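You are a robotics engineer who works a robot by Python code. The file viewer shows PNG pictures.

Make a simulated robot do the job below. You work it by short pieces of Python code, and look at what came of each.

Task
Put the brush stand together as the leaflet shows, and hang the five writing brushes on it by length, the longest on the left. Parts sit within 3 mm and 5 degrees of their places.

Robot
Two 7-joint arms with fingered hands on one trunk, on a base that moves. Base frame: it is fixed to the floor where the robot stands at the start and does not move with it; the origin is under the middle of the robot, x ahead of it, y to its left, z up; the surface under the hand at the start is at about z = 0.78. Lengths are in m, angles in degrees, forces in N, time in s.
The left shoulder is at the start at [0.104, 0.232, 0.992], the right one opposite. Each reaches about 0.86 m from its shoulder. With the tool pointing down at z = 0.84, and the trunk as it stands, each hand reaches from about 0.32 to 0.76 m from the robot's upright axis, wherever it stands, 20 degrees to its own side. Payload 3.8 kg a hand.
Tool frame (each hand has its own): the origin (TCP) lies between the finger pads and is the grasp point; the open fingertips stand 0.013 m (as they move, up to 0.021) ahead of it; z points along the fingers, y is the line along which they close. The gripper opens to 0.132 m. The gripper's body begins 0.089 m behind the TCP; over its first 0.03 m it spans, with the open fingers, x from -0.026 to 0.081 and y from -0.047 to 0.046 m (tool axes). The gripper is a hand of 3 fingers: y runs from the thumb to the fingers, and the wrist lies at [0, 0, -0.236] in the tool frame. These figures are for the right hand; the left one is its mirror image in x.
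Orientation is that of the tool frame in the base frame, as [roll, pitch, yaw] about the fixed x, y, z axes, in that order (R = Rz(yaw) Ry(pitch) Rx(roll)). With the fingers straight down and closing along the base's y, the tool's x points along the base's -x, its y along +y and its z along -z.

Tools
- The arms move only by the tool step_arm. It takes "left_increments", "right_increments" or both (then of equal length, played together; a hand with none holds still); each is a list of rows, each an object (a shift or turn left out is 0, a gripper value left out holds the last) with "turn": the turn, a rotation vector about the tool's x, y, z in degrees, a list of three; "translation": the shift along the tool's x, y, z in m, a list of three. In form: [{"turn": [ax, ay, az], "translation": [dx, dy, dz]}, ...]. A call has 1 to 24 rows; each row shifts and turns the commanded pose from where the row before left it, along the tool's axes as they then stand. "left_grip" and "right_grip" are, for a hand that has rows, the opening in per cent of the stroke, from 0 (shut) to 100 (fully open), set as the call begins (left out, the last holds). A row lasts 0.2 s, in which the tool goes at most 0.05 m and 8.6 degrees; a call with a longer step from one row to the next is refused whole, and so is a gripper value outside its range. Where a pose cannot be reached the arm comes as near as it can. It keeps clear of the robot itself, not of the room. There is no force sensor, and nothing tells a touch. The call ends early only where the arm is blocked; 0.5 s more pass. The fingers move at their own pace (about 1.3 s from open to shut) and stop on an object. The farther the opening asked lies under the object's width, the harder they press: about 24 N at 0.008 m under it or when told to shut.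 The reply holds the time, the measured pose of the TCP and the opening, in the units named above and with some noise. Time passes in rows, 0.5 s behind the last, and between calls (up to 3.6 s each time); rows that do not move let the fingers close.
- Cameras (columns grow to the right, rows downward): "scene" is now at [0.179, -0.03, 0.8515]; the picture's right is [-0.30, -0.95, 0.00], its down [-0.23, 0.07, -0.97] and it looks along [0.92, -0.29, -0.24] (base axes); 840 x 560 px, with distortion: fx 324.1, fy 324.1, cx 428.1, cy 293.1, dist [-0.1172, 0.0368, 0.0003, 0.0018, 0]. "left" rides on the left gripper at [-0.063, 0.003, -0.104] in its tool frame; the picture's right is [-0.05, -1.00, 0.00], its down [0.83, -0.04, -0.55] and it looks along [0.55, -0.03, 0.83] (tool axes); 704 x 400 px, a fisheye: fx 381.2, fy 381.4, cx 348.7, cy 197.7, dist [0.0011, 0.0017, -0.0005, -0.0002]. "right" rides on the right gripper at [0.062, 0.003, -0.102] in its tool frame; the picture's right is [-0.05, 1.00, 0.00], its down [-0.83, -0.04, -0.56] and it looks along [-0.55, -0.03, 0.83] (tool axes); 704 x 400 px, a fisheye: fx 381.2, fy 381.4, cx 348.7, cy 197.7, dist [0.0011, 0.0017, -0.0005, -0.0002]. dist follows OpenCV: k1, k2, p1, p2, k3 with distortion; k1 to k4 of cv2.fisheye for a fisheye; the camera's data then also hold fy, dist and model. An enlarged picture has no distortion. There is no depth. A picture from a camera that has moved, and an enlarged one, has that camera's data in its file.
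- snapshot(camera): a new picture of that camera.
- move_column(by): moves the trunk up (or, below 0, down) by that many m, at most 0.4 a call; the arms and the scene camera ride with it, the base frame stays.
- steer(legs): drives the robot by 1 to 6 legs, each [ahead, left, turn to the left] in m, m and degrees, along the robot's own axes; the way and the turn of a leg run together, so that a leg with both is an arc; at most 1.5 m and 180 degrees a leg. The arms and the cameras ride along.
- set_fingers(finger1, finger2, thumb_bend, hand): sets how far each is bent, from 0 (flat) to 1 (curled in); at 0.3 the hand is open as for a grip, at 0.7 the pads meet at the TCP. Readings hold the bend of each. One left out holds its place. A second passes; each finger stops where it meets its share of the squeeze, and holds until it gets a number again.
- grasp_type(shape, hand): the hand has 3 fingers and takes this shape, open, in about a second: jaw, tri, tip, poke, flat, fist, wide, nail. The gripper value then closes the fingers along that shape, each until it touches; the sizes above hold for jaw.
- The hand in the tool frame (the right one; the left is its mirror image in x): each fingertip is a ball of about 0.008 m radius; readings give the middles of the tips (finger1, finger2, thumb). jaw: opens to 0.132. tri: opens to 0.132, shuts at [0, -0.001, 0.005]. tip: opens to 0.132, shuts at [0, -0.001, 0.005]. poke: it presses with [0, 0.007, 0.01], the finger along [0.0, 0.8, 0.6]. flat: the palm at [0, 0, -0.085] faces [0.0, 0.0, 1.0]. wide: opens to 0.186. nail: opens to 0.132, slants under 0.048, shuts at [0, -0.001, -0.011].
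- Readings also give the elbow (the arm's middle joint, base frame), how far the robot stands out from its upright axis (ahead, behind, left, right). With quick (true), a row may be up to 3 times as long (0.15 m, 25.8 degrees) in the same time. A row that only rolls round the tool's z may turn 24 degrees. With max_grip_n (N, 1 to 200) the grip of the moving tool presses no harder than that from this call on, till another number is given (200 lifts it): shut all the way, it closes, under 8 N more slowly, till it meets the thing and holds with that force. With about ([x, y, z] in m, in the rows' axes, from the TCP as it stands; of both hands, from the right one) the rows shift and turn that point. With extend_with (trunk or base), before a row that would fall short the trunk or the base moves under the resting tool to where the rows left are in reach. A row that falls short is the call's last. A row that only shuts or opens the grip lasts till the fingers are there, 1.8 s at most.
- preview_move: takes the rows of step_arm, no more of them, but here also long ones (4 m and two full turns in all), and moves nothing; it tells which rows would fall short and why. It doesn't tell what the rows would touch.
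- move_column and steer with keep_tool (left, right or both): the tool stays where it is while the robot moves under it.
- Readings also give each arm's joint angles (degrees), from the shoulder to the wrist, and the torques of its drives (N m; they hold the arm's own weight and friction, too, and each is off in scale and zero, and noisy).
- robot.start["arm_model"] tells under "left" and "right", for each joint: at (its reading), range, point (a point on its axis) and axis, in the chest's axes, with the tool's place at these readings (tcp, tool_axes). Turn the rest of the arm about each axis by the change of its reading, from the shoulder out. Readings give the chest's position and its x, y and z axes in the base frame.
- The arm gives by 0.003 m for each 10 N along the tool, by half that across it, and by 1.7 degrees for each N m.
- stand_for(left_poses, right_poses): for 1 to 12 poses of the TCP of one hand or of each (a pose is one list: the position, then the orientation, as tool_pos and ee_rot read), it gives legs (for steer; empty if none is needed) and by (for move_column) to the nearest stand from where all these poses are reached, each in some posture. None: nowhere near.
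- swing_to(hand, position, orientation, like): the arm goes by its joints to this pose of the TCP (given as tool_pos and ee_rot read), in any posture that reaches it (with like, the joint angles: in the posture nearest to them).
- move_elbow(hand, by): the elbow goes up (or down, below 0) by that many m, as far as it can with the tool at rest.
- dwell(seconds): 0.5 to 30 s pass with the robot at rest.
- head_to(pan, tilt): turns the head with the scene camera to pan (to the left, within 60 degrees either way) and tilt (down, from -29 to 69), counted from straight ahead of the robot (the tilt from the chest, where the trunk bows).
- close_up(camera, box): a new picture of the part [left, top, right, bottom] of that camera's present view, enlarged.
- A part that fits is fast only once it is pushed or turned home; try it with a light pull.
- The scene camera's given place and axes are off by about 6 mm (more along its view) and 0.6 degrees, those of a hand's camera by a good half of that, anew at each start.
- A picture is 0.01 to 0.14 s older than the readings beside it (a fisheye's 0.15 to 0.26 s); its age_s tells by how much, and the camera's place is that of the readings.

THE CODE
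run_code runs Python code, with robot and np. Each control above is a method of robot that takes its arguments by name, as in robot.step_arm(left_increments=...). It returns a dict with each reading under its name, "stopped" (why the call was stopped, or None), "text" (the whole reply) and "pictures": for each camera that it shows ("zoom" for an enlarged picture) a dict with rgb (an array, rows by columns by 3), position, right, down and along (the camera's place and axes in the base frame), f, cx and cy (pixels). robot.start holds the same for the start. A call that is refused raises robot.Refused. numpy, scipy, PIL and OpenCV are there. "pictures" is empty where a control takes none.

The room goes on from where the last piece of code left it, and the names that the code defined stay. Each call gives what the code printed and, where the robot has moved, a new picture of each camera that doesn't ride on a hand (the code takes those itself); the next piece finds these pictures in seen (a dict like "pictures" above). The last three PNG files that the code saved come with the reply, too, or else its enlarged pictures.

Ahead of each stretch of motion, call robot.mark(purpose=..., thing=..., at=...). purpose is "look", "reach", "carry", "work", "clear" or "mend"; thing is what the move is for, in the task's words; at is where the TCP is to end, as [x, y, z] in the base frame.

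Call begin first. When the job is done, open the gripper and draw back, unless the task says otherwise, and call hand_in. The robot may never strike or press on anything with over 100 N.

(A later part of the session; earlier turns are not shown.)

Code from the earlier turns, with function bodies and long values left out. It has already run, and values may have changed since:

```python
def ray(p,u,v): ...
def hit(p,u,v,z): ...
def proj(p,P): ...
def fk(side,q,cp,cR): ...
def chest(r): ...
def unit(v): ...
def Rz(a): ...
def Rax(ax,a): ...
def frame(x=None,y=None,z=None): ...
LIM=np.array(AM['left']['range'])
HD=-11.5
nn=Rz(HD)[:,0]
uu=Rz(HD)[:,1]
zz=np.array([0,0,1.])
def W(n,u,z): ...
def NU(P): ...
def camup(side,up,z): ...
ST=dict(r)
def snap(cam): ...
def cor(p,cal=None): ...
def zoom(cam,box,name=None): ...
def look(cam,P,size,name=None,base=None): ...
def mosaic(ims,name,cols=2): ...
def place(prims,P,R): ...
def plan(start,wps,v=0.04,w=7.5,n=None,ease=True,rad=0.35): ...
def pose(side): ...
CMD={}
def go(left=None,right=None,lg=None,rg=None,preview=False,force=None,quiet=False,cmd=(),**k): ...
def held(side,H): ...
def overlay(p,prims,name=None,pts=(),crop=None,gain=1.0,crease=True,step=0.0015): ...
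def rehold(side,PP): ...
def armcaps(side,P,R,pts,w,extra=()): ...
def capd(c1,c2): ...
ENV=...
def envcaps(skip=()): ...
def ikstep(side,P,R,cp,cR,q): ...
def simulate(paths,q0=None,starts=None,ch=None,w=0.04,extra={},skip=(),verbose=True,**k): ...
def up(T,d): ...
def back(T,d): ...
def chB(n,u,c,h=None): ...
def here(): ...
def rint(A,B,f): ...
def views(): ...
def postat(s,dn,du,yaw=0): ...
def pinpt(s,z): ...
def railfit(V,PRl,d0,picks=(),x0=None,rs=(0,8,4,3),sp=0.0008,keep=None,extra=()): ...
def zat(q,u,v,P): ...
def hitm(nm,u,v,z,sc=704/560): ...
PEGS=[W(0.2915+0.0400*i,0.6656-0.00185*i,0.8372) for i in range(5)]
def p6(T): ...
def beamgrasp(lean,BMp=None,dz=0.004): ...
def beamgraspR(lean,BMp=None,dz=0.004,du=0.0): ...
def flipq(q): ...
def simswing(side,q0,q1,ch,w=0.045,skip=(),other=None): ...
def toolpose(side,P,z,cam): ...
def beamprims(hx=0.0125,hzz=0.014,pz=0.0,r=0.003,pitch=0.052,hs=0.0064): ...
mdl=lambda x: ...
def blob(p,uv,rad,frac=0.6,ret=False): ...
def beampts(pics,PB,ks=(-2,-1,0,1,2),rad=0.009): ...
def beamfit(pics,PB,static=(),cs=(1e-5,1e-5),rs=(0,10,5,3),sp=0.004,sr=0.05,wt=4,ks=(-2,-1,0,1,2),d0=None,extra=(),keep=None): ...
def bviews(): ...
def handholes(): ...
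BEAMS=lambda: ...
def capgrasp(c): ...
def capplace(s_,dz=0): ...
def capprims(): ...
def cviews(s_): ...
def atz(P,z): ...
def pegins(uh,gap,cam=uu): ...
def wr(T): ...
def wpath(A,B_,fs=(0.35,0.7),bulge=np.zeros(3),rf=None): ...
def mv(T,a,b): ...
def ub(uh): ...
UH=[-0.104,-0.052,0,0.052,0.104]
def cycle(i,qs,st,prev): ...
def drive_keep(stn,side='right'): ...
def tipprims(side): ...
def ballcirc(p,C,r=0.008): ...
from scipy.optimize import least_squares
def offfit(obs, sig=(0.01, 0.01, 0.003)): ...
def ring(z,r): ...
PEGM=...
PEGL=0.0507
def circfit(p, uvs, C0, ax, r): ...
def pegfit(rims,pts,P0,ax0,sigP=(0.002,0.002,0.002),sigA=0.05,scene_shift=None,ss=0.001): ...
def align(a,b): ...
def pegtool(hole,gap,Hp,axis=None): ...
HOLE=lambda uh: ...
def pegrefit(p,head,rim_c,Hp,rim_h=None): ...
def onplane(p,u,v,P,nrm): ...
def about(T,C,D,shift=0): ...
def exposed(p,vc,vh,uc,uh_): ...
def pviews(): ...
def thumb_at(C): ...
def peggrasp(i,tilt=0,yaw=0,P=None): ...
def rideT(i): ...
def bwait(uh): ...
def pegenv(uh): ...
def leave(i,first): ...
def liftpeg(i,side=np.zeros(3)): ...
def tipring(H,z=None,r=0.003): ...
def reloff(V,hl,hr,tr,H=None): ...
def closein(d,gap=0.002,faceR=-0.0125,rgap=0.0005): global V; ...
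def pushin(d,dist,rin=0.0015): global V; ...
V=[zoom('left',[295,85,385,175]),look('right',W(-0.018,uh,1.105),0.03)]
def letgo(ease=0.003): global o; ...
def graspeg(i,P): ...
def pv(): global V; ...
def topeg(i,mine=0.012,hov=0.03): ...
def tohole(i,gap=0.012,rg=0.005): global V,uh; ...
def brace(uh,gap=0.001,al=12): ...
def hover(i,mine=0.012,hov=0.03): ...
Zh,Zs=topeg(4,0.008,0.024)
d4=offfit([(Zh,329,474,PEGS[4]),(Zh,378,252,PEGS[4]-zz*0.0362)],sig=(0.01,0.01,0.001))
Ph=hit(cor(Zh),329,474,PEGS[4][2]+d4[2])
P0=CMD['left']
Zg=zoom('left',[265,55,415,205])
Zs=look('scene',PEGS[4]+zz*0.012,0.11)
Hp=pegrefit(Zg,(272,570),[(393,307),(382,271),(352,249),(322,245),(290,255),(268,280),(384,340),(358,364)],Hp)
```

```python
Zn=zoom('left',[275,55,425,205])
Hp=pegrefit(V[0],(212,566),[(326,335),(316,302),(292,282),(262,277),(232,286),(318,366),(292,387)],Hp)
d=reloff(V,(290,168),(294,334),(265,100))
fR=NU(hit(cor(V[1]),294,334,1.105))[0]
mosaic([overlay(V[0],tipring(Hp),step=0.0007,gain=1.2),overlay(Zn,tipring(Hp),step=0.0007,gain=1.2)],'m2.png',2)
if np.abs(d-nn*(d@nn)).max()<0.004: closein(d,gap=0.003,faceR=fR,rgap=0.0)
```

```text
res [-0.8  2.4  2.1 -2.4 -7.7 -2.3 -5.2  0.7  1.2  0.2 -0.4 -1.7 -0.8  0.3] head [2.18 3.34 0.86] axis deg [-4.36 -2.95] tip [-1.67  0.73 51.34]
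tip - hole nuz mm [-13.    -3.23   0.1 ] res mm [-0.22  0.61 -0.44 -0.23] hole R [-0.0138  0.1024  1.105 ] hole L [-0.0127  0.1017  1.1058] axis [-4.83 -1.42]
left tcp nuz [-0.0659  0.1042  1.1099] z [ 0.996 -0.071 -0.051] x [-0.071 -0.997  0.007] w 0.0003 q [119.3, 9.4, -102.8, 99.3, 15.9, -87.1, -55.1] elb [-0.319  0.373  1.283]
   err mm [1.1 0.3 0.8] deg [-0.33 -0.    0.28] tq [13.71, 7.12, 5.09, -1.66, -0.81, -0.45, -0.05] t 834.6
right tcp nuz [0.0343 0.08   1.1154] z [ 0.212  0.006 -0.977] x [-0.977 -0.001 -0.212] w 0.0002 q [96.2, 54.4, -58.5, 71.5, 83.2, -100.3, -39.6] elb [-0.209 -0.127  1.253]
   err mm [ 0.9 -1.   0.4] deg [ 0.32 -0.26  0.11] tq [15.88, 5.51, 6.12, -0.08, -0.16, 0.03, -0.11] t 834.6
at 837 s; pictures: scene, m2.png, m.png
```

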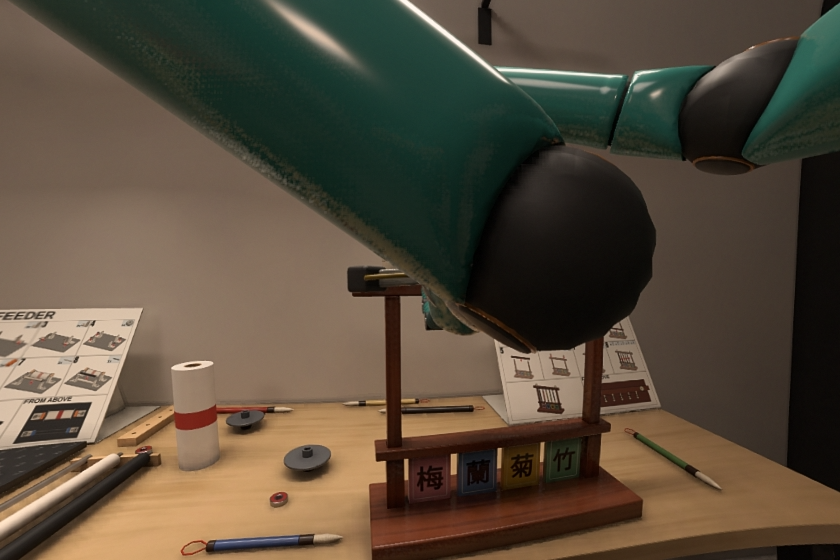

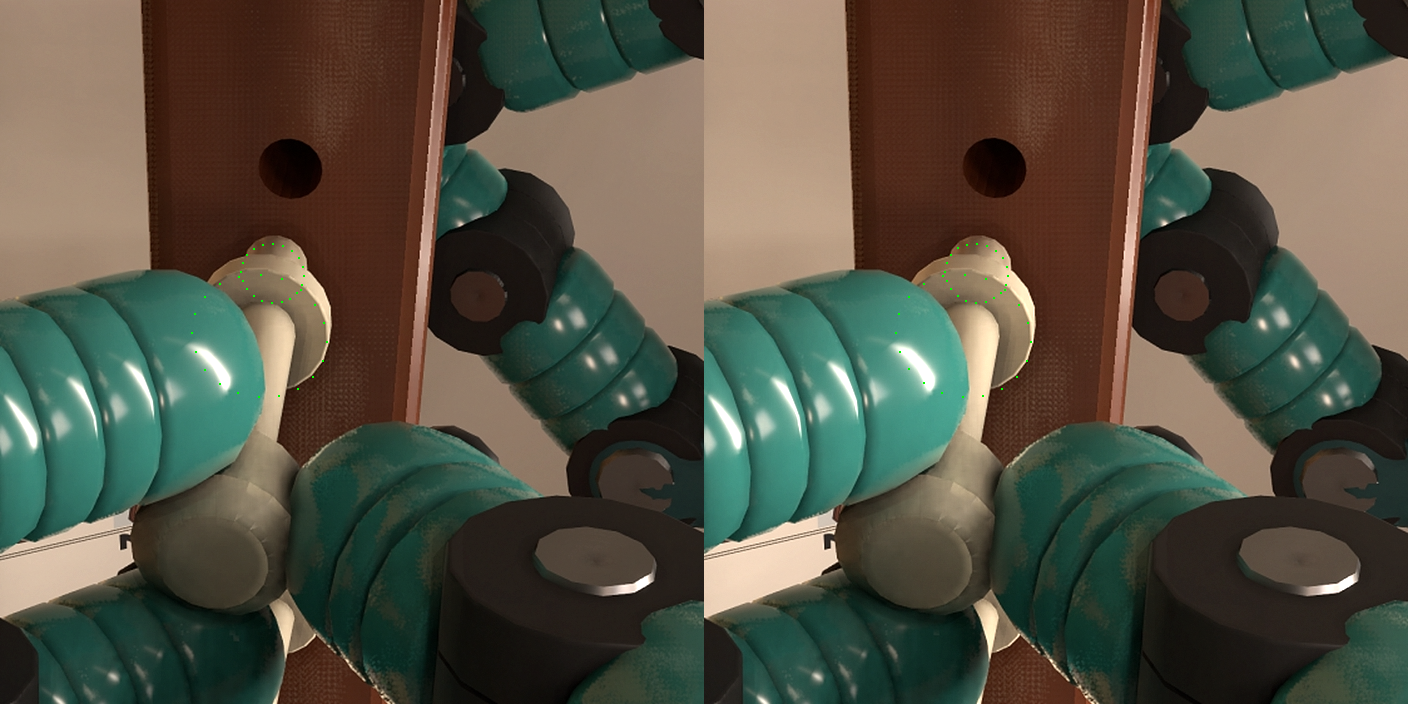

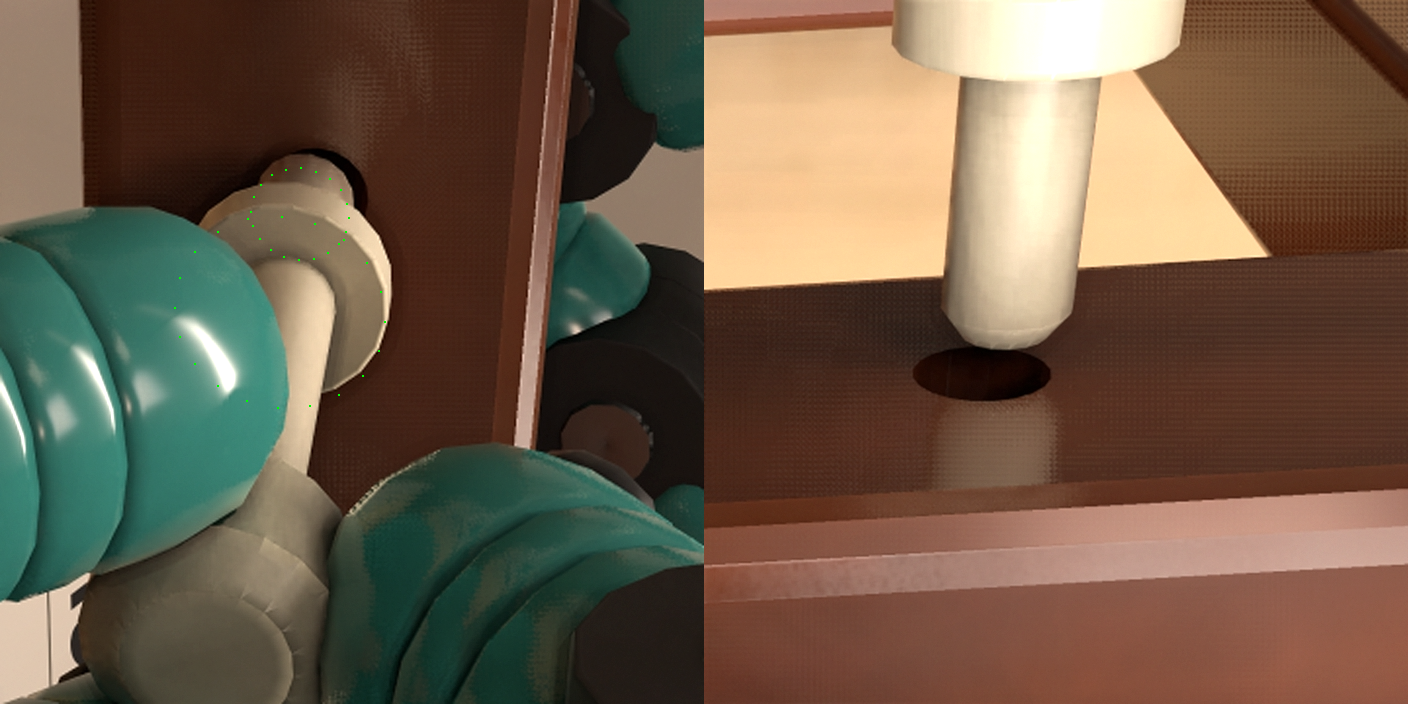

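```python
def reloff2(V,hl,rl,hr,tr):
    PG=held('left',Hp); ringP=onplane(V[0],*rl,PG[0]-PG[1][:,2]*(PEGL-0.0013),nn); tip=ringP+nn*0.0013; hR=hit(cor(V[1]),*hr,1.105)
    f=lambda d: np.concatenate([(proj(cor(V[0]),[tip-d])[0]-hl)/V[0]['f']*0.17,(proj(cor(V[1]),[hR+d])[0]-tr)/V[1]['f']*0.12])*1e3
    s=least_squares(f,np.zeros(3),x_scale=1e-3); print('tip - hole nuz mm',(Rz(-HD)@s.x*1e3).round(2),'res mm',s.fun.round(2),'hole R',NU(hR)); return s.x
d=reloff2(V,(318,194),(307,198),(278,374),(301,335))
lat=-(d-nn*(d@nn)); gap=-d@nn
Lc=CMD['left']; Rc=CMD['right']
go(left=[(Lc[0]+lat+nn*max(0,gap-0.001),Lc[1]),(Lc[0]+lat+nn*(gap+0.002),Lc[1])],right=[(Rc[0]-nn*0.001,Rc[1])],v=0.001,cmd=True,rad=0.05)
pv(); print(ST['right_joint torques'])
```

```text
tip - hole nuz mm [-1.54  0.97 -0.47] res mm [-0.  0. -0. -0.] hole R [-0.0142  0.1018  1.105 ]
left tcp nuz [-0.0625  0.1034  1.1112] z [ 0.996 -0.071 -0.051] x [-0.071 -0.997  0.007] w 0.0003 q [119.2, 9.3, -102.8, 98.5, 15.9, -86.3, -55.3] elb [-0.32   0.372  1.283]
   err mm [0.9 0.4 1.5] deg [-0.38  0.    0.29] tq [13.58, 6.69, 5.15, -2.38, -0.72, -0.56, -0.03] t 840.7
right tcp nuz [0.0327 0.0808 1.1155] z [ 0.211  0.005 -0.978] x [-0.978 -0.001 -0.211] w 0.0002 q [96.2, 54.5, -58.5, 71.7, 83.2, -100.4, -39.4] elb [-0.209 -0.127  1.253]
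   err mm [ 0.3 -0.2  0.5] deg [ 0.29 -0.16  0.11] tq [16.01, 4.88, 6.19, 0.09, 0.01, -0.08, -0.12] t 840.7
[16.01, 4.88, 6.19, 0.09, 0.01, -0.08, -0.12]
at 843 s; pictures: scene, m.png
```

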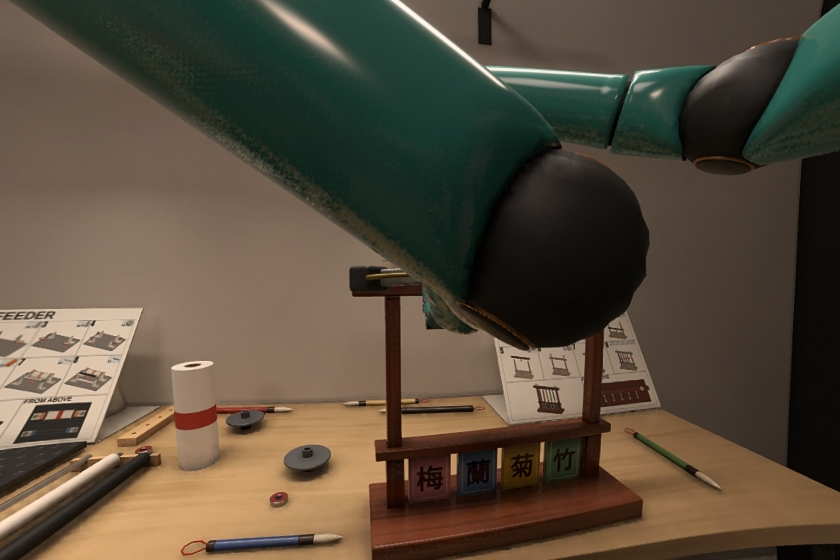

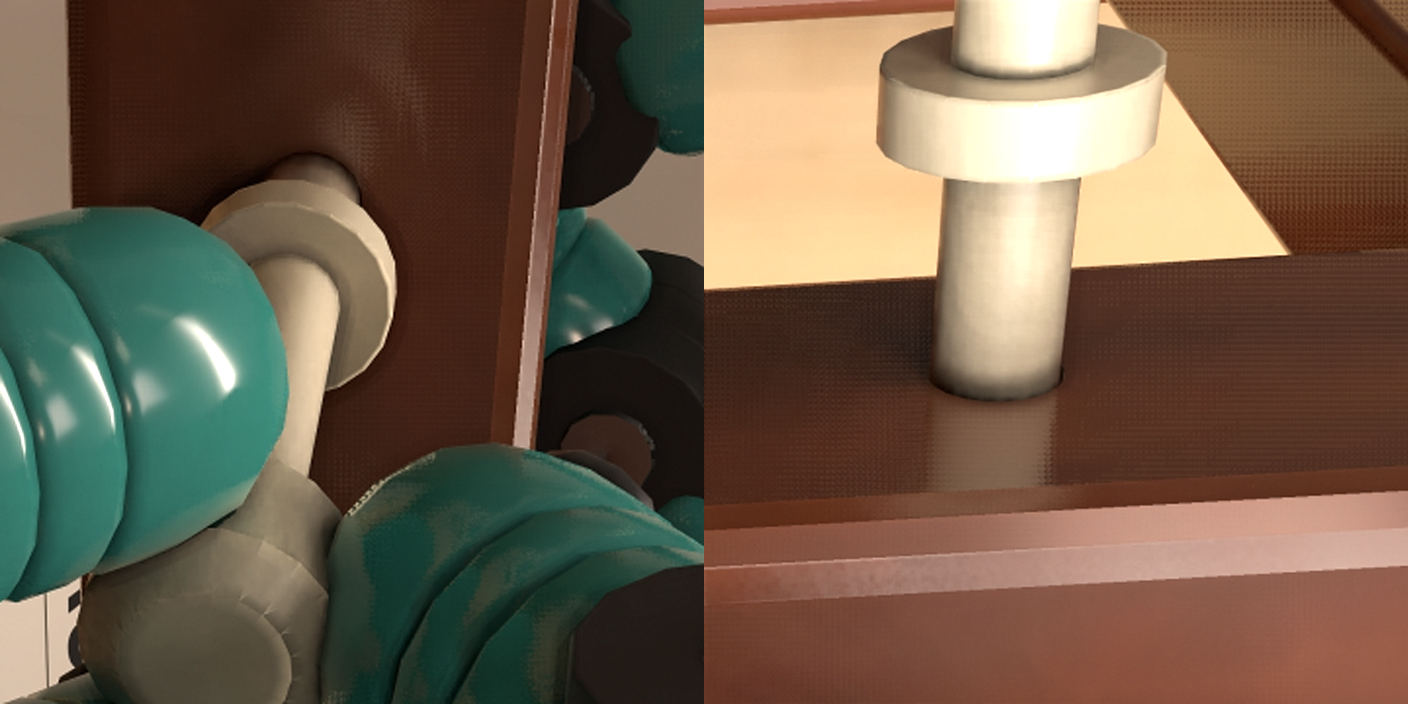

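```python
Lc=CMD['left']
go(left=[(Lc[0]+nn*0.0095-zz*0.0003,Lc[1])],v=0.002,cmd=True)
pv(); print(ST['right_joint torques'],ST['left_fingertips'])
```

```text
left tcp nuz [-0.0543  0.1039  1.1088] z [ 0.996 -0.072 -0.053] x [-0.072 -0.997  0.008] w 0.0025 q [118.8, 9.3, -103.0, 97.0, 15.6, -84.8, -55.7] elb [-0.318  0.37   1.281]
   err mm [-0.4  0.9 -0.5] deg [-0.4   0.12  0.23] tq [13.7, 8.12, 4.58, -3.73, -0.83, -0.66, -0.04] t 847.1
[16.18, 4.0, 5.94, 0.89, 0.6, -0.61, -0.16] [[-0.0122, 0.0103, 0.0049], [0.012, 0.007, 0.0053], [0.0, -0.0082, 0.0024]]
at 849 s; pictures: scene, m.png
```

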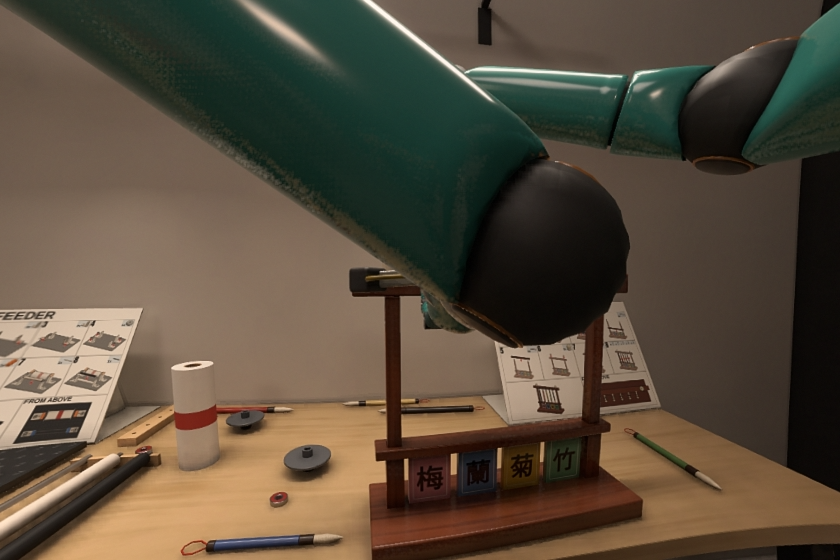

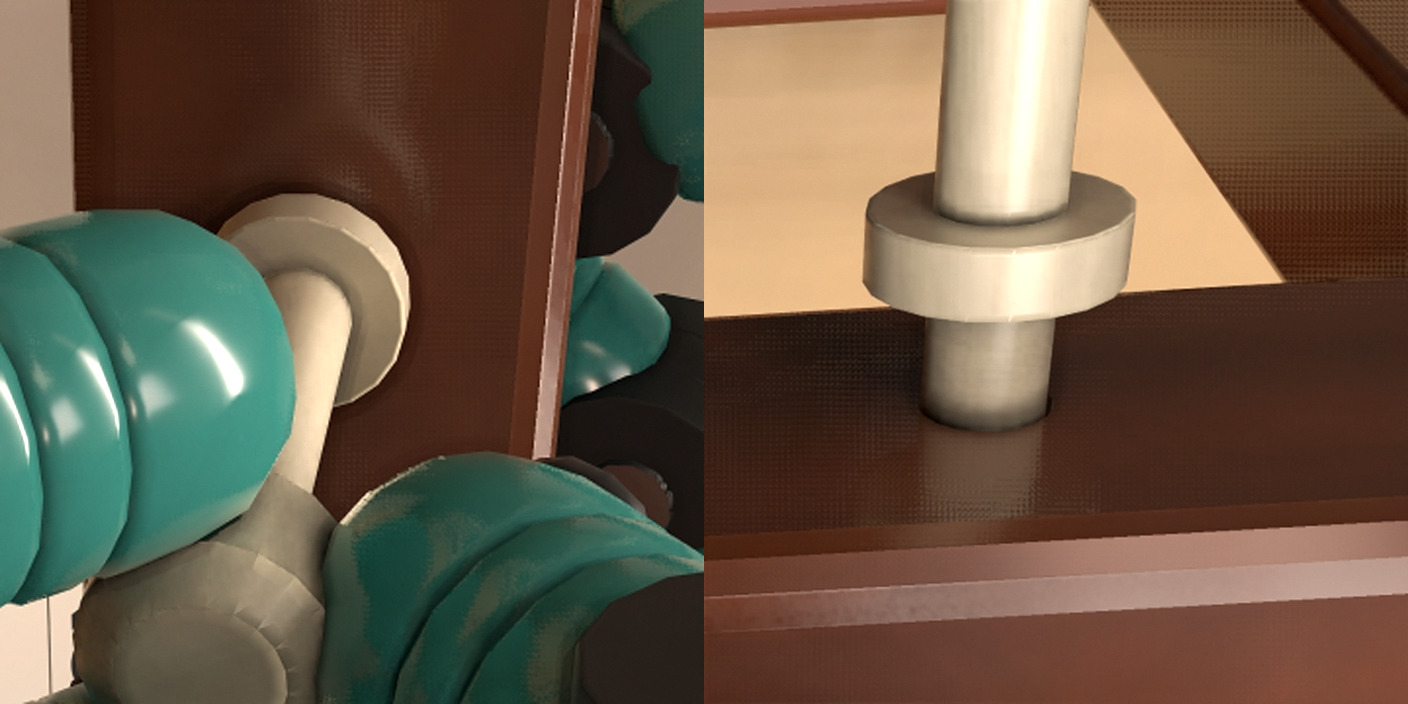

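```python
print('exposed',exposed(V[1],322,408,293,281))
Zq=letgo()
```

```text
exposed [ 6.2853  1.1213 -6.    ]
left width 0.0218 [[-0.0114, 0.0201, 0.0052], [0.0126, 0.0191, 0.0056], [0.0004, -0.0198, 0.0031]] [0.63, 0.63, 0.63]
left tcp nuz [-0.0926  0.1023  1.1089] z [ 0.996 -0.071 -0.049] x [-0.071 -0.997  0.009] w 0.0214 q [119.8, 9.0, -102.3, 103.9, 16.8, -91.6, -53.9] elb [-0.32   0.367  1.29 ]
   err mm [ 1.3 -0.7 -0.4] deg [-0.46 -0.1   0.28] tq [13.58, 6.32, 5.35, -2.08, -0.67, -0.51, -0.06] t 854.3
at 857 s; pictures: scene, m.png
```

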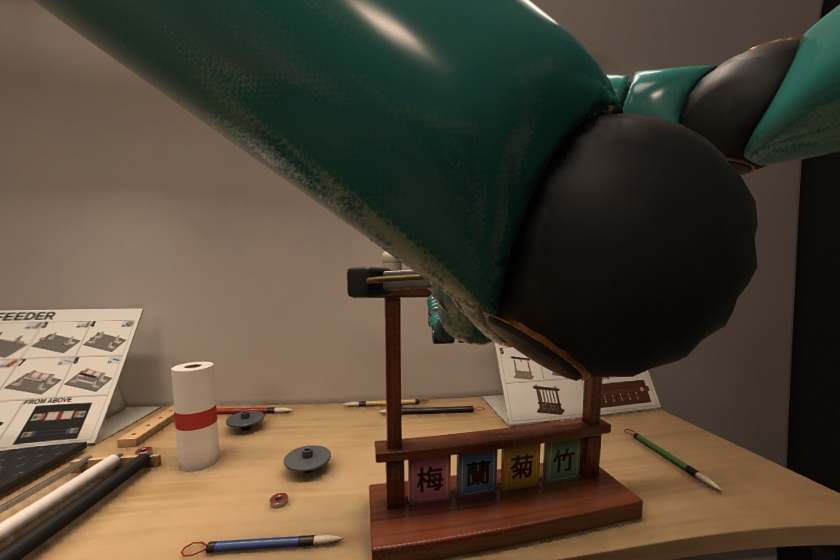

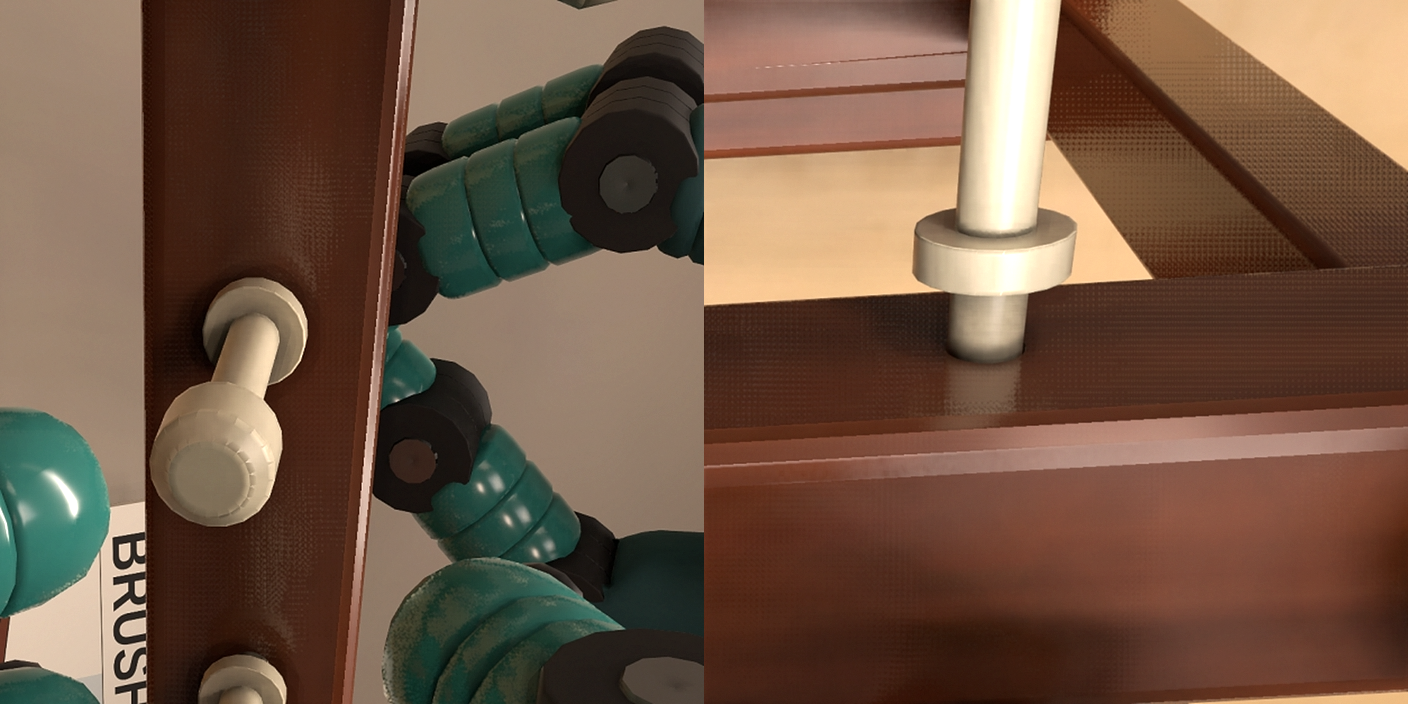

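```python
bs=snap('scene')
Zb=zoom('scene',[165,495,360,560]); Zgr=zoom('scene',[605,410,740,500])
mosaic([overlay(Zb,[],gain=1.2),overlay(Zgr,[],gain=1.2)],'m.png',2); print(Zb['rgb'].shape,Zgr['rgb'].shape)
```

```text
(564, 840, 3) (564, 840, 3)
at 860 s; pictures: m.png
```

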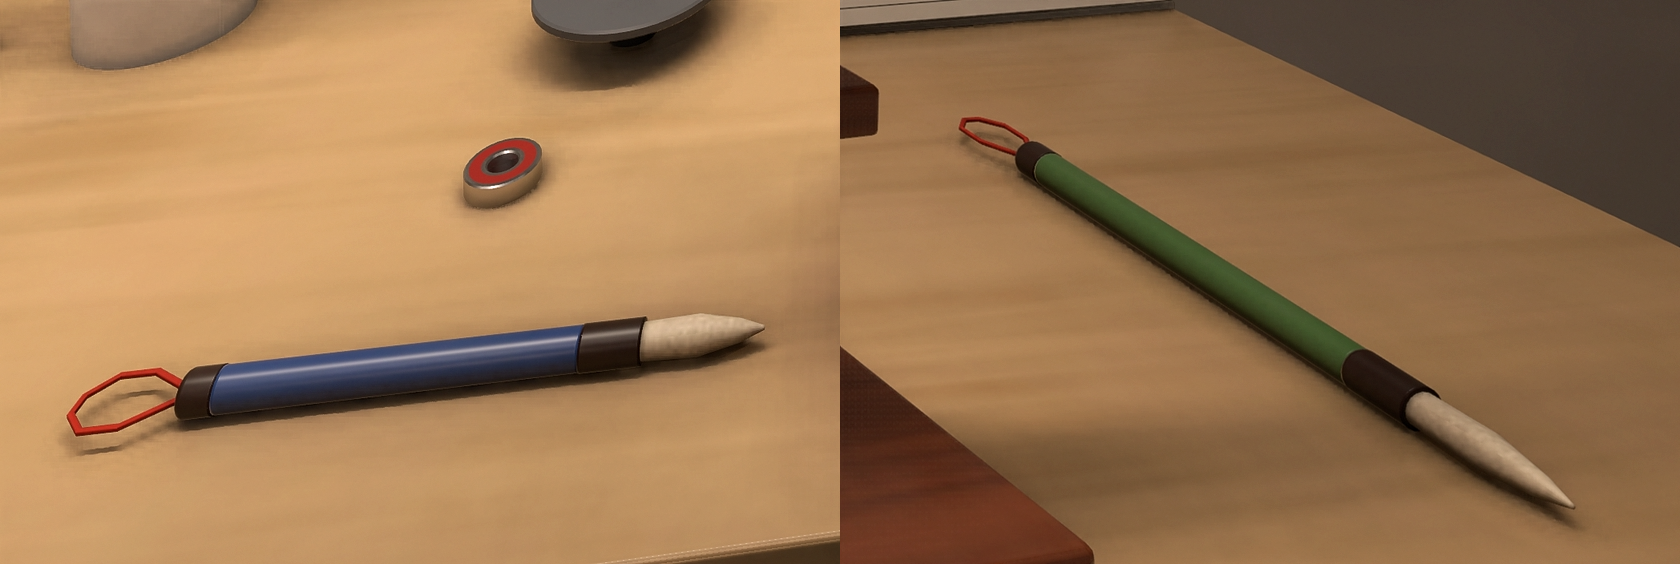

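```python
zc=0.7865
bl=[hit(cor(Zb),*uv,zc) for uv in [(765,327),(186,394),(73,424)]]; gr=[hit(cor(Zgr),*uv,zc) for uv in [(733,508),(186,155),(122,123)]]
for nm,b in(('blue',bl),('green',gr)): print(nm,[NU(p).round(4).tolist() for p in b],np.linalg.norm(b[0]-b[1]),np.linalg.norm(b[2]-b[1]))
print('dia',np.linalg.norm(ray(cor(Zb),400,346)-ray(cor(Zb),404,395))*np.linalg.norm(bl[1]*.6+bl[0]*.4-cor(Zb)['position']))
BR={'black':(W(0.366,0.156,zc),W(0.338,-0.082,zc)),'red':(W(0.408,0.364,zc),W(0.424,0.585,zc)),'yellow':(W(0.430,0.245,zc),W(0.418,0.044,zc)),'green':(gr[0],gr[1]),'blue':(bl[0],bl[1])}
PEGU={'black':0.104,'red':0.052,'yellow':0.0,'green':-0.052,'blue':-0.104}
def bframe(b):
    tip,butt=BR[b] if isinstance(b,str) else b; x=unit(butt-tip); return (butt,frame(x=x,z=unit(zz-x*(zz@x))))
def bgrasp(side,b,s=0.045,tilt=0,dz=0.0):
    P,R=bframe(b); Rt=camup(side,-R[:,0],-R[:,2]); Rt=Rax(R[:,0],tilt)@Rt
    return (P-R[:,0]*s+zz*dz-Rt[:,2]*0.004,Rt)
def squeeze(uh,dz=0.0,n0=-0.0208,du=0.0): return (W(n0,uh+du,1.105+0.0045+dz),camup('right',uu,-zz))
print((Rz(-HD)@squeeze(0)[1]).round(2))
pegenv(0.104)
Rr=pose('right'); S0=squeeze(0.104)
pr=[(Rr[0]+nn*0.014+zz*0.01,Rr[1]),(W(0.035,0.07,1.185),rint(Rr[1],S0[1],0.3)),(W(-0.015,0.098,1.18),rint(Rr[1],S0[1],0.95)),up(S0,0.03)]
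s=simulate({'right':pr},w={'left':0.02,'right':0.086},skip=())
s=simulate({'right':pr+[S0,squeeze(-0.104)]},w={'left':0.02,'right':0.086},skip=('tbeam',),v=0.02)
```

```text
blue [[-0.0284, 0.22, 0.7865], [-0.0191, 0.3834, 0.7865], [-0.0234, 0.4098, 0.7865]] 0.16367174453853606 0.026698030868449928
green [[-0.0637, -0.3465, 0.7865], [0.1202, -0.3628, 0.7865], [0.1455, -0.3595, 0.7865]] 0.1846017075189116 0.025507961081442113
dia 0.01210642009640585
[[-0.  1.  0.]
 [ 1. -0.  0.]
 [ 0.  0. -1.]]
n 14 ikerr 0.0 env (np.float64(0.009), 'right', 'f1b', 'capL', 0) self (np.float64(0.001), 'thtip', 'tha', 13) margin {'right': (5, 6)} {'right': ([106.0, 53.0, -71.0, 67.0, 102.0, -105.0, 53.0], [-0.22, -0.11, 1.3])}
n 27 ikerr 0.0001 env (np.float64(0.003), 'right', 'f1b', 'capL', 0) self (np.float64(-0.01), 'thtip', 'thb', 15) margin {'right': (5, 6)} {'right': ([101.0, 80.0, -79.0, 77.0, 105.0, -99.0, 34.0], [-0.28, -0.24, 1.29])}
at 862 s; pictures: none, as the robot has not moved
```

```python
def squeeze(uh,dz=0.0,n0=-0.0208,du=0.0,lean=12):
    R=Rax(nn,lean)@camup('right',uu,-zz); return (W(n0,uh+du,1.105+dz)-R[:,2]*0.0045,R)
print((Rz(-HD)@squeeze(0)[1]).round(2))
Rr=pose('right'); L=pose('left'); S0=squeeze(0.104)
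pr=[(Rr[0]+nn*0.014+zz*0.008-uu*0.008,Rr[1]),(W(0.04,0.055,1.17),rint(Rr[1],S0[1],0.15)),(W(0.0,0.075,1.18),rint(Rr[1],S0[1],0.7)),back(S0,0.055),back(S0,0.03)]
Gb=bgrasp('left','blue',0.045,0,0.0025)
a=(L[0]-nn*0.03+uu*0.05,L[1])
pl=[a]+wpath(a,up(Gb,0.14),rf=(0.35,0.8))+[up(Gb,0.05)]
s=simulate({'left':pl,'right':pr},w={'left':0.03,'right':0.086},skip=('blue',))
print(list(ENV.keys()))
go(left=pl,right=pr,preview=True)
```

```text
[[ 0.    1.    0.  ]
 [ 0.98  0.    0.21]
 [ 0.21  0.   -0.98]]
n 29 ikerr 0.0015 env (np.float64(0.004), 'right', 'f1b', 'capL', 0) self (np.float64(0.081), 'thb', 'cam', 0) margin {'left': (1, 7), 'right': (9, 6)} {'left': ([94.0, 2.0, -100.0, 11.0, -67.0, 77.0, -171.0], [-0.31, 0.37, 1.14]), 'right': ([106.0, 62.0, -76.0, 73.0, 113.0, -93.0, 50.0], [-0.23, -0.15, 1.3])}
['postL', 'postR', 'roll', 'leaf0', 'leaf1', 'leaf2', 'leaf3', 'leaf4', 'leaf5', 'leaf6', 'leaf7', 'leaf8', 'leaf9', 'leaf10', 'leaf11', 'leaf12', 'leaf13', 'tiles', 'tiles2', 'base0', 'base1', 'base2', 'base3', 'disc2_0', 'disc2_1', 'disc2_2', 'disc2_3', 'disc2_4', 'disc2_5', 'disc2_6', 'disc2_7', 'disc2_8', 'disc2_9', 'disc2_10', 'disc2_11', 'disc2', 'disc1_0', 'disc1_1', 'disc1_2', 'disc1_3', 'disc1_4', 'disc1_5', 'disc1_6', 'disc1_7', 'disc1_8', 'disc1_9', 'disc1_10', 'disc1_11', 'disc1', 'leafB0', 'leafB1', 'leafB2', 'leafB3', 'leafB4', 'leafB5', 'leafB6', 'leafB7', 'holder', 'pegs', 'pegs2', 'rail', 'tbeam', 'capL', 'capR', 'wall', 'leafBe', 'peg-104', 'peg-52', 'peg0', 'peg52', 'peg104']
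29 rows every row is in reach
left fingertips at the last pose, as now bent (base frame): [[0.34, 0.207, 0.839], [0.346, 0.23, 0.84], [0.305, 0.228, 0.84]]
right fingertips at the last pose, as now bent (base frame): [[0.284, -0.004, 1.136], [0.281, -0.027, 1.132], [0.279, -0.015, 1.136]]
at 864 s; pictures: scene
```

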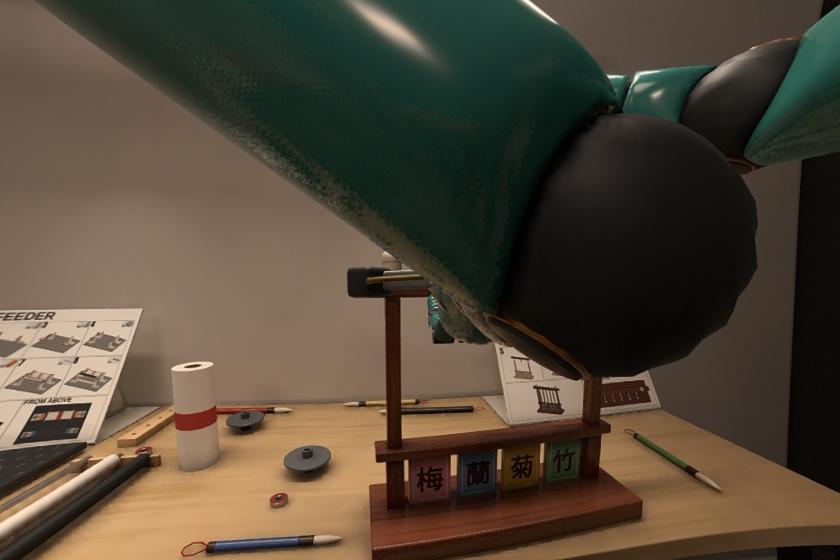

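```python
def trace(side,path,q0=None,start=None,ch=None,every=3,**k):
    ch=ch or chest(ST); q=np.array(ST[side+'_joint angles'] if q0 is None else q0,float); P_=plan(start or pose(side),path,**k)
    for i,T in enumerate(P_):
        q,e,pts=ikstep(side,*T,*ch,q)
        if i%every==0 or i==len(P_)-1: print(i,NU(T[0]).round(3),q.round(),round(e,4),'sh-wr',np.linalg.norm(pts[1]-wr(T)).round(3))
    return q
trace('left',pl); print(NU(fk('left',ST['left_joint angles'],*chest(ST))[2][1]),LIM.T)
```

```text
0 [-0.105  0.124  1.109] [ 120.   12. -103.  110.   16.  -94.  -52.] 0.0 sh-wr 0.406
3 [-0.11   0.128  1.096] [ 124.   18. -112.  116.    6.  -82.  -57.] 0.0 sh-wr 0.378
6 [-0.095  0.1    1.08 ] [ 127.   20. -119.  112.   -4.  -60.  -63.] 0.0 sh-wr 0.398
9 [-0.086  0.089  1.06 ] [ 129.   22. -123.  105.  -19.  -38.  -65.] 0.0 sh-wr 0.426
12 [-0.087  0.104  1.032] [ 124.   27. -120.   98.  -41.  -15.  -66.] 0.0001 sh-wr 0.452
15 [-0.094  0.135  0.999] [ 109.   34. -101.   91.  -60.   17.  -79.] 0.0 sh-wr 0.479
18 [-0.099  0.168  0.966] [ 104.   32.  -95.   82.  -59.   40. -100.] 0.0 sh-wr 0.508
21 [-0.089  0.217  0.941] [ 104.   27.  -95.   70.  -59.   57. -120.] 0.0 sh-wr 0.543
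24 [-0.043  0.302  0.934] [ 104.   19.  -98.   45.  -62.   74. -148.] 0.0 sh-wr 0.595
27 [-0.022  0.338  0.857] [  95.    5. -100.   16.  -66.   77. -168.] 0.0001 sh-wr 0.622
28 [-0.022  0.338  0.843] [  94.    2. -100.   11.  -67.   77. -171.] 0.0015 sh-wr 0.625
[-0.6314  0.4108  1.2054] [[ -66.  -23. -147.    2. -164. -115. -172.]
 [ 170.  147.  147.  144.  164.  115.  172.]]
at 864 s; pictures: none, as the robot has not moved
```

```python
def iksolve(side,T,ch,q,it=12):
    q=np.array(q,float)
    for _ in range(it): q,e,pts=ikstep(side,*T,*ch,q)
    return q,e,pts
def hangnom(side,uh,s=0.045,n=-0.033,dz=0.0,yaw=0):
    R=Rz(yaw)@camup(side,-zz,nn); return (W(n,uh,1.105-0.016-s+dz)-R[:,2]*0.004,R)
QD={'left':[90,70,-72,80,103,-85,0],'right':[90,70,-72,80,103,-85,0]}; QH={'left':[120,9,-102,104,17,-80,30],'right':[120,9,-102,104,17,-80,-30]}
for stn in [(-0.47,-0.03,HD),(-0.50,-0.06,HD),(-0.56,-0.06,HD),(-0.62,-0.06,HD)]:
  for c in (0.2,0.1):
    ch=chB(stn[0],stn[1],c,stn[2]); print(stn[:2],c)
    for side,b in(('left','blue'),('right','green')):
        q,e,pts=iksolve(side,bgrasp(side,b),ch,QD[side]); q2,e2,p2=iksolve(side,hangnom(side,PEGU[b],n=-0.085),ch,QH[side]); q3,e3,p3=iksolve(side,hangnom(side,PEGU[b]),ch,q2)
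        print('  ',b,q.round(),round(e,4),'|',q2.round(),round(e2,4),NU(p2[3]).round(2),'|',q3.round())
```

```text
(-0.47, -0.03) 0.2
   blue [ 69.  74. -83.  94.  87. -63.  33.] 0.0 | [ 148.  -14. -119.  119.   60. -103.   83.] 0.0001 [-0.27 -0.04  1.33] | [ 144.  -10. -125.  114.   53.  -98.   79.]
   green [ 74.  56. -79.  68.  89. -70. -57.] 0.0 | [ 147.  -12. -128.  135.   58. -105.  100.] 0.0002 [-0.26 -0.03  1.34] | [ 144.   -7. -135.  130.   49. -101.   94.]
(-0.47, -0.03) 0.1
   blue [ 84.  90. -74. 109.  92. -73.  36.] 0.0 | [ 165.    3. -107.  129.   64. -109.   71.] 0.0002 [-0.24  0.01  1.31] | [ 161.    7. -113.  125.   55. -105.   66.]
   green [ 89.  73. -72.  87.  91. -80. -50.] 0.0 | [ 167.    7. -115.  144.   64. -110.   85.] 0.0124 [-0.24 -0.09  1.32] | [ 164.   15. -123.  143.   50. -106.   78.]
(-0.5, -0.06) 0.2
   blue [ 70.  72. -82.  84.  91. -64.  24.] 0.0 | [ 144.   -9. -125.  122.   54. -103.   84.] 0.0 [-0.28 -0.05  1.33] | [ 140.   -5. -130.  116.   47.  -98.   79.]
   green [ 76.  48. -79.  58.  90. -71. -60.] 0.0001 | [ 143.   -7. -128.  128.   52. -105.   89.] 0.0002 [-0.26 -0.08  1.34] | [ 140.   -3. -134.  122.   45.  -99.   84.]
(-0.5, -0.06) 0.1
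   blue [ 84.  88. -74. 100.  94. -74.  28.] 0.0001 | [ 163.    8. -113.  133.   58. -108.   72.] 0.0001 [-0.25  0.01  1.31] | [ 159.   13. -118.  128.   49. -103.   66.]
   green [ 92.  65. -73.  80.  90. -81. -50.] 0.0 | [ 163.   11. -116.  139.   56. -109.   76.] 0.0002 [-0.24 -0.14  1.32] | [ 160.   16. -122.  134.   47. -104.   70.]
(-0.56, -0.06) 0.2
   blue [ 72.  61. -81.  65.  94. -67.  15.] 0.0 | [ 128.    4. -123.  116.   35. -108.   66.] 0.0001 [-0.26  0.03  1.3 ] | [ 129.    6. -128.  109.   32.  -98.   65.]
   green [ 81.  29. -81.  16.  98. -74. -82.] 0.0051 | [  61.   22.  -73.  123.  -37. -105.  -13.] 0.0001 [-0.27 -0.34  1.  ] | [ 60.  22. -67. 115. -34. -95. -13.]
(-0.56, -0.06) 0.1
   blue [ 88.  79. -74.  84.  94. -77.  22.] 0.0 | [ 156.   15. -117.  127.   46. -105.   63.] 0.0 [-0.27  0.05  1.29] | [ 153.   18. -121.  121.   39.  -98.   58.]
   green [ 96.  54. -73.  57.  91. -83. -61.] 0.0001 | [ 155.   19. -120.  133.   43. -107.   65.] 0.0 [-0.26 -0.19  1.3 ] | [ 153.   23. -124.  127.   36. -100.   60.]
(-0.62, -0.06) 0.2
   blue [ 76.  46. -79.  34.  97. -72.  -1.] 0.0 | [ 113.   16. -115.  108.   15. -105.   46.] 0.0001 [-0.28  0.11  1.25] | [ 114.   16. -117.   99.   15.  -95.   46.]
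   green [ 84.  27. -91.  13. 106. -68. -83.] 0.0504 | [  90.   28.  -95.  114.  -10. -107.   19.] 0.0 [-0.27 -0.33  1.15] | [ 90.  29. -93. 105.  -9. -96.  19.]
(-0.62, -0.06) 0.1
   blue [ 92.  68. -75.  64.  95. -80.  13.] 0.0 | [ 136.   26. -106.  120.   24. -109.   39.] 0.0002 [-0.26  0.13  1.22] | [ 137.   27. -112.  112.   24.  -98.   40.]
   green [103.  29. -79.   4.  96. -84. -88.] 0.0102 | [  95.   32.  -70.  126.  -13. -113.   -7.] 0.0001 [-0.24 -0.34  1.02] | [  93.   33.  -67.  118.  -13. -102.   -8.]
at 864 s; pictures: none, as the robot has not moved
```

```python
for stn in [(-0.68,-0.08,HD),(-0.74,-0.08,HD),(-0.80,-0.08,HD)]:
  for c in (0.2,):
    ch=chB(stn[0],stn[1],c,stn[2]); print(stn[:2],c)
    for side,b in(('left','blue'),('right','green')):
        q2,e2,p2=iksolve(side,hangnom(side,PEGU[b],n=-0.085),ch,[100,40,-95,90,20,-70,20]); q3,e3,p3=iksolve(side,hangnom(side,PEGU[b]),ch,q2)
        print('  ',b,q2.round(),round(e2,4),NU(p2[3]).round(2),'|',q3.round(),round(e3,4))
def grasptest(side,b,stn,c,s,tilt,q0=None,w=0.03):
    ch=chB(stn[0],stn[1],c,stn[2]); G=bgrasp(side,b,s,tilt,0.0025); out=[]
    q=q0 or [70,60,-78,60,100,-70,-90 if b in('black','yellow') else 30]
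    for dz in (0.12,0.05,0):
        T=up(G,dz); q,e,pts=iksolve(side,T,ch,q,8); d=capd(armcaps(side,*T,pts,w),envcaps()); out.append((round(e,4),round(float(d[0]),3),d[1],d[2]))
    print(b,stn[:2],round(stn[2]-HD),c,'s',s,'tilt',tilt,q.round(),NU(pts[3]).round(2),out)
for stn in [(-0.33,0.10,HD-20),(-0.33,0.2,HD-30),(-0.33,0.25,HD-40)]:
    for s_ in (0.05,0.08):
        grasptest('left','black',stn,0.2,s_,0); grasptest('left','black',stn,0.2,s_,-10)
```

```text
(-0.68, -0.08) 0.2
   blue [  99.   25. -102.  101.   -1.  -96.   29.] 0.0002 [-0.32  0.16  1.19] | [  99.   24. -102.   90.   -1.  -86.   29.] 0.0
   green [  99.   24. -102.  100.   -1.  -96.   29.] 0.0002 [-0.32 -0.31  1.19] | [  99.   24. -102.   90.   -1.  -86.   29.] 0.0
(-0.74, -0.08) 0.2
   blue [  98.   24. -101.   89.   -1.  -84.   28.] 0.0001 [-0.38  0.15  1.18] | [  98.   21. -101.   75.   -1.  -74.   28.] 0.0001
   green [  98.   24. -101.   88.   -1.  -84.   28.] 0.0001 [-0.38 -0.31  1.18] | [  98.   21. -101.   74.   -1.  -74.   28.] 0.0001
(-0.8, -0.08) 0.2
   blue [  97.   21. -100.   73.   -2.  -72.   28.] 0.0001 [-0.44  0.14  1.17] | [  96.   15. -100.   55.   -2.  -60.   28.] 0.0
   green [  97.   20. -100.   72.   -2.  -72.   28.] 0.0001 [-0.45 -0.29  1.17] | [  96.   15. -100.   54.   -2.  -60.   28.] 0.0
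black (-0.33, 0.1) -20 0.2 s 0.05 tilt 0 [  88.   11.  -91.   12.  103.  -69. -149.] [0.05 0.15 1.11] [(np.float64(0.0298), -0.027, 'upper', 'capL'), (np.float64(0.0363), -0.045, 'upper', 'capL'), (np.float64(0.0446), -0.058, 'upper', 'tbeam')]
black (-0.33, 0.1) -20 0.2 s 0.05 tilt -10 [  88.   11.  -90.    9.  110.  -79. -153.] [0.07 0.19 1.12] [(np.float64(0.0662), -0.004, 'upper', 'capL'), (np.float64(0.0741), -0.023, 'upper', 'tbeam'), (np.float64(0.0836), -0.039, 'upper', 'tbeam')]
black (-0.33, 0.1) -20 0.2 s 0.08 tilt 0 [  86.   16.  -86.   18.   98.  -73. -148.] [0.04 0.14 1.1 ] [(np.float64(0.0244), -0.041, 'upper', 'capL'), (np.float64(0.033), -0.059, 'upper', 'capL'), (np.float64(0.0439), -0.067, 'upper', 'tbeam')]
black (-0.33, 0.1) -20 0.2 s 0.08 tilt -10 [  88.   14.  -91.   11.  109.  -76. -154.] [0.06 0.17 1.11] [(np.float64(0.0507), -0.02, 'upper', 'capL'), (np.float64(0.0572), -0.035, 'upper', 'tbeam'), (np.float64(0.0653), -0.055, 'upper', 'tbeam')]
black (-0.33, 0.2) -30 0.2 s 0.05 tilt 0 [  87.   12.  -92.    9.  107.  -71. -143.] [0.08 0.22 1.12] [(np.float64(0.0478), 0.026, 'upper', 'tbeam'), (np.float64(0.0557), 0.008, 'upper', 'tbeam'), (np.float64(0.0654), -0.001, 'upper', 'tbeam')]
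black (-0.33, 0.2) -30 0.2 s 0.05 tilt -10 [  87.   12.  -85.    5.  106.  -81. -148.] [0.08 0.22 1.12] [(np.float64(0.08), 0.011, 'fore1', 'wall'), (np.float64(0.089), 0.005, 'upper', 'tbeam'), (np.float64(0.0998), -0.003, 'upper', 'tbeam')]
black (-0.33, 0.2) -30 0.2 s 0.08 tilt 0 [  87.   14.  -92.   10.  108.  -71. -146.] [0.09 0.23 1.12] [(np.float64(0.0347), 0.034, 'upper', 'tbeam'), (np.float64(0.0423), 0.017, 'upper', 'tbeam'), (np.float64(0.0517), 0.009, 'upper', 'tbeam')]
black (-0.33, 0.2) -30 0.2 s 0.08 tilt -10 [  86.   14.  -85.    6.  107.  -82. -150.] [0.09 0.23 1.12] [(np.float64(0.0672), 0.01, 'fore1', 'wall'), (np.float64(0.076), 0.01, 'fore1', 'wall'), (np.float64(0.0866), 0.008, 'upper', 'tbeam')]
black (-0.33, 0.25) -40 0.2 s 0.05 tilt 0 [  85.   16.  -86.    4.  103.  -74. -143.] [0.1  0.22 1.11] [(np.float64(0.0411), 0.031, 'upper', 'tbeam'), (np.float64(0.0501), 0.015, 'upper', 'tbeam'), (np.float64(0.0612), 0.009, 'upper', 'tbeam')]
black (-0.33, 0.25) -40 0.2 s 0.05 tilt -10 [  85.   17.  -83.    3.  107.  -82. -147.] [0.1  0.22 1.11] [(np.float64(0.0701), 0.011, 'fore1', 'wall'), (np.float64(0.0789), 0.011, 'fore1', 'wall'), (np.float64(0.0895), 0.011, 'fore1', 'wall')]
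black (-0.33, 0.25) -40 0.2 s 0.08 tilt 0 [  84.   19.  -87.    6.  104.  -74. -144.] [0.11 0.23 1.11] [(np.float64(0.0264), 0.038, 'thc', 'wall'), (np.float64(0.0349), 0.029, 'upper', 'tbeam'), (np.float64(0.0456), 0.023, 'upper', 'tbeam')]
black (-0.33, 0.25) -40 0.2 s 0.08 tilt -10 [  84.   20.  -84.    4.  108.  -82. -148.] [0.11 0.24 1.11] [(np.float64(0.0567), 0.01, 'fore1', 'wall'), (np.float64(0.0652), 0.01, 'fore1', 'wall'), (np.float64(0.0758), 0.01, 'fore1', 'wall')]
at 864 s; pictures: none, as the robot has not moved
```

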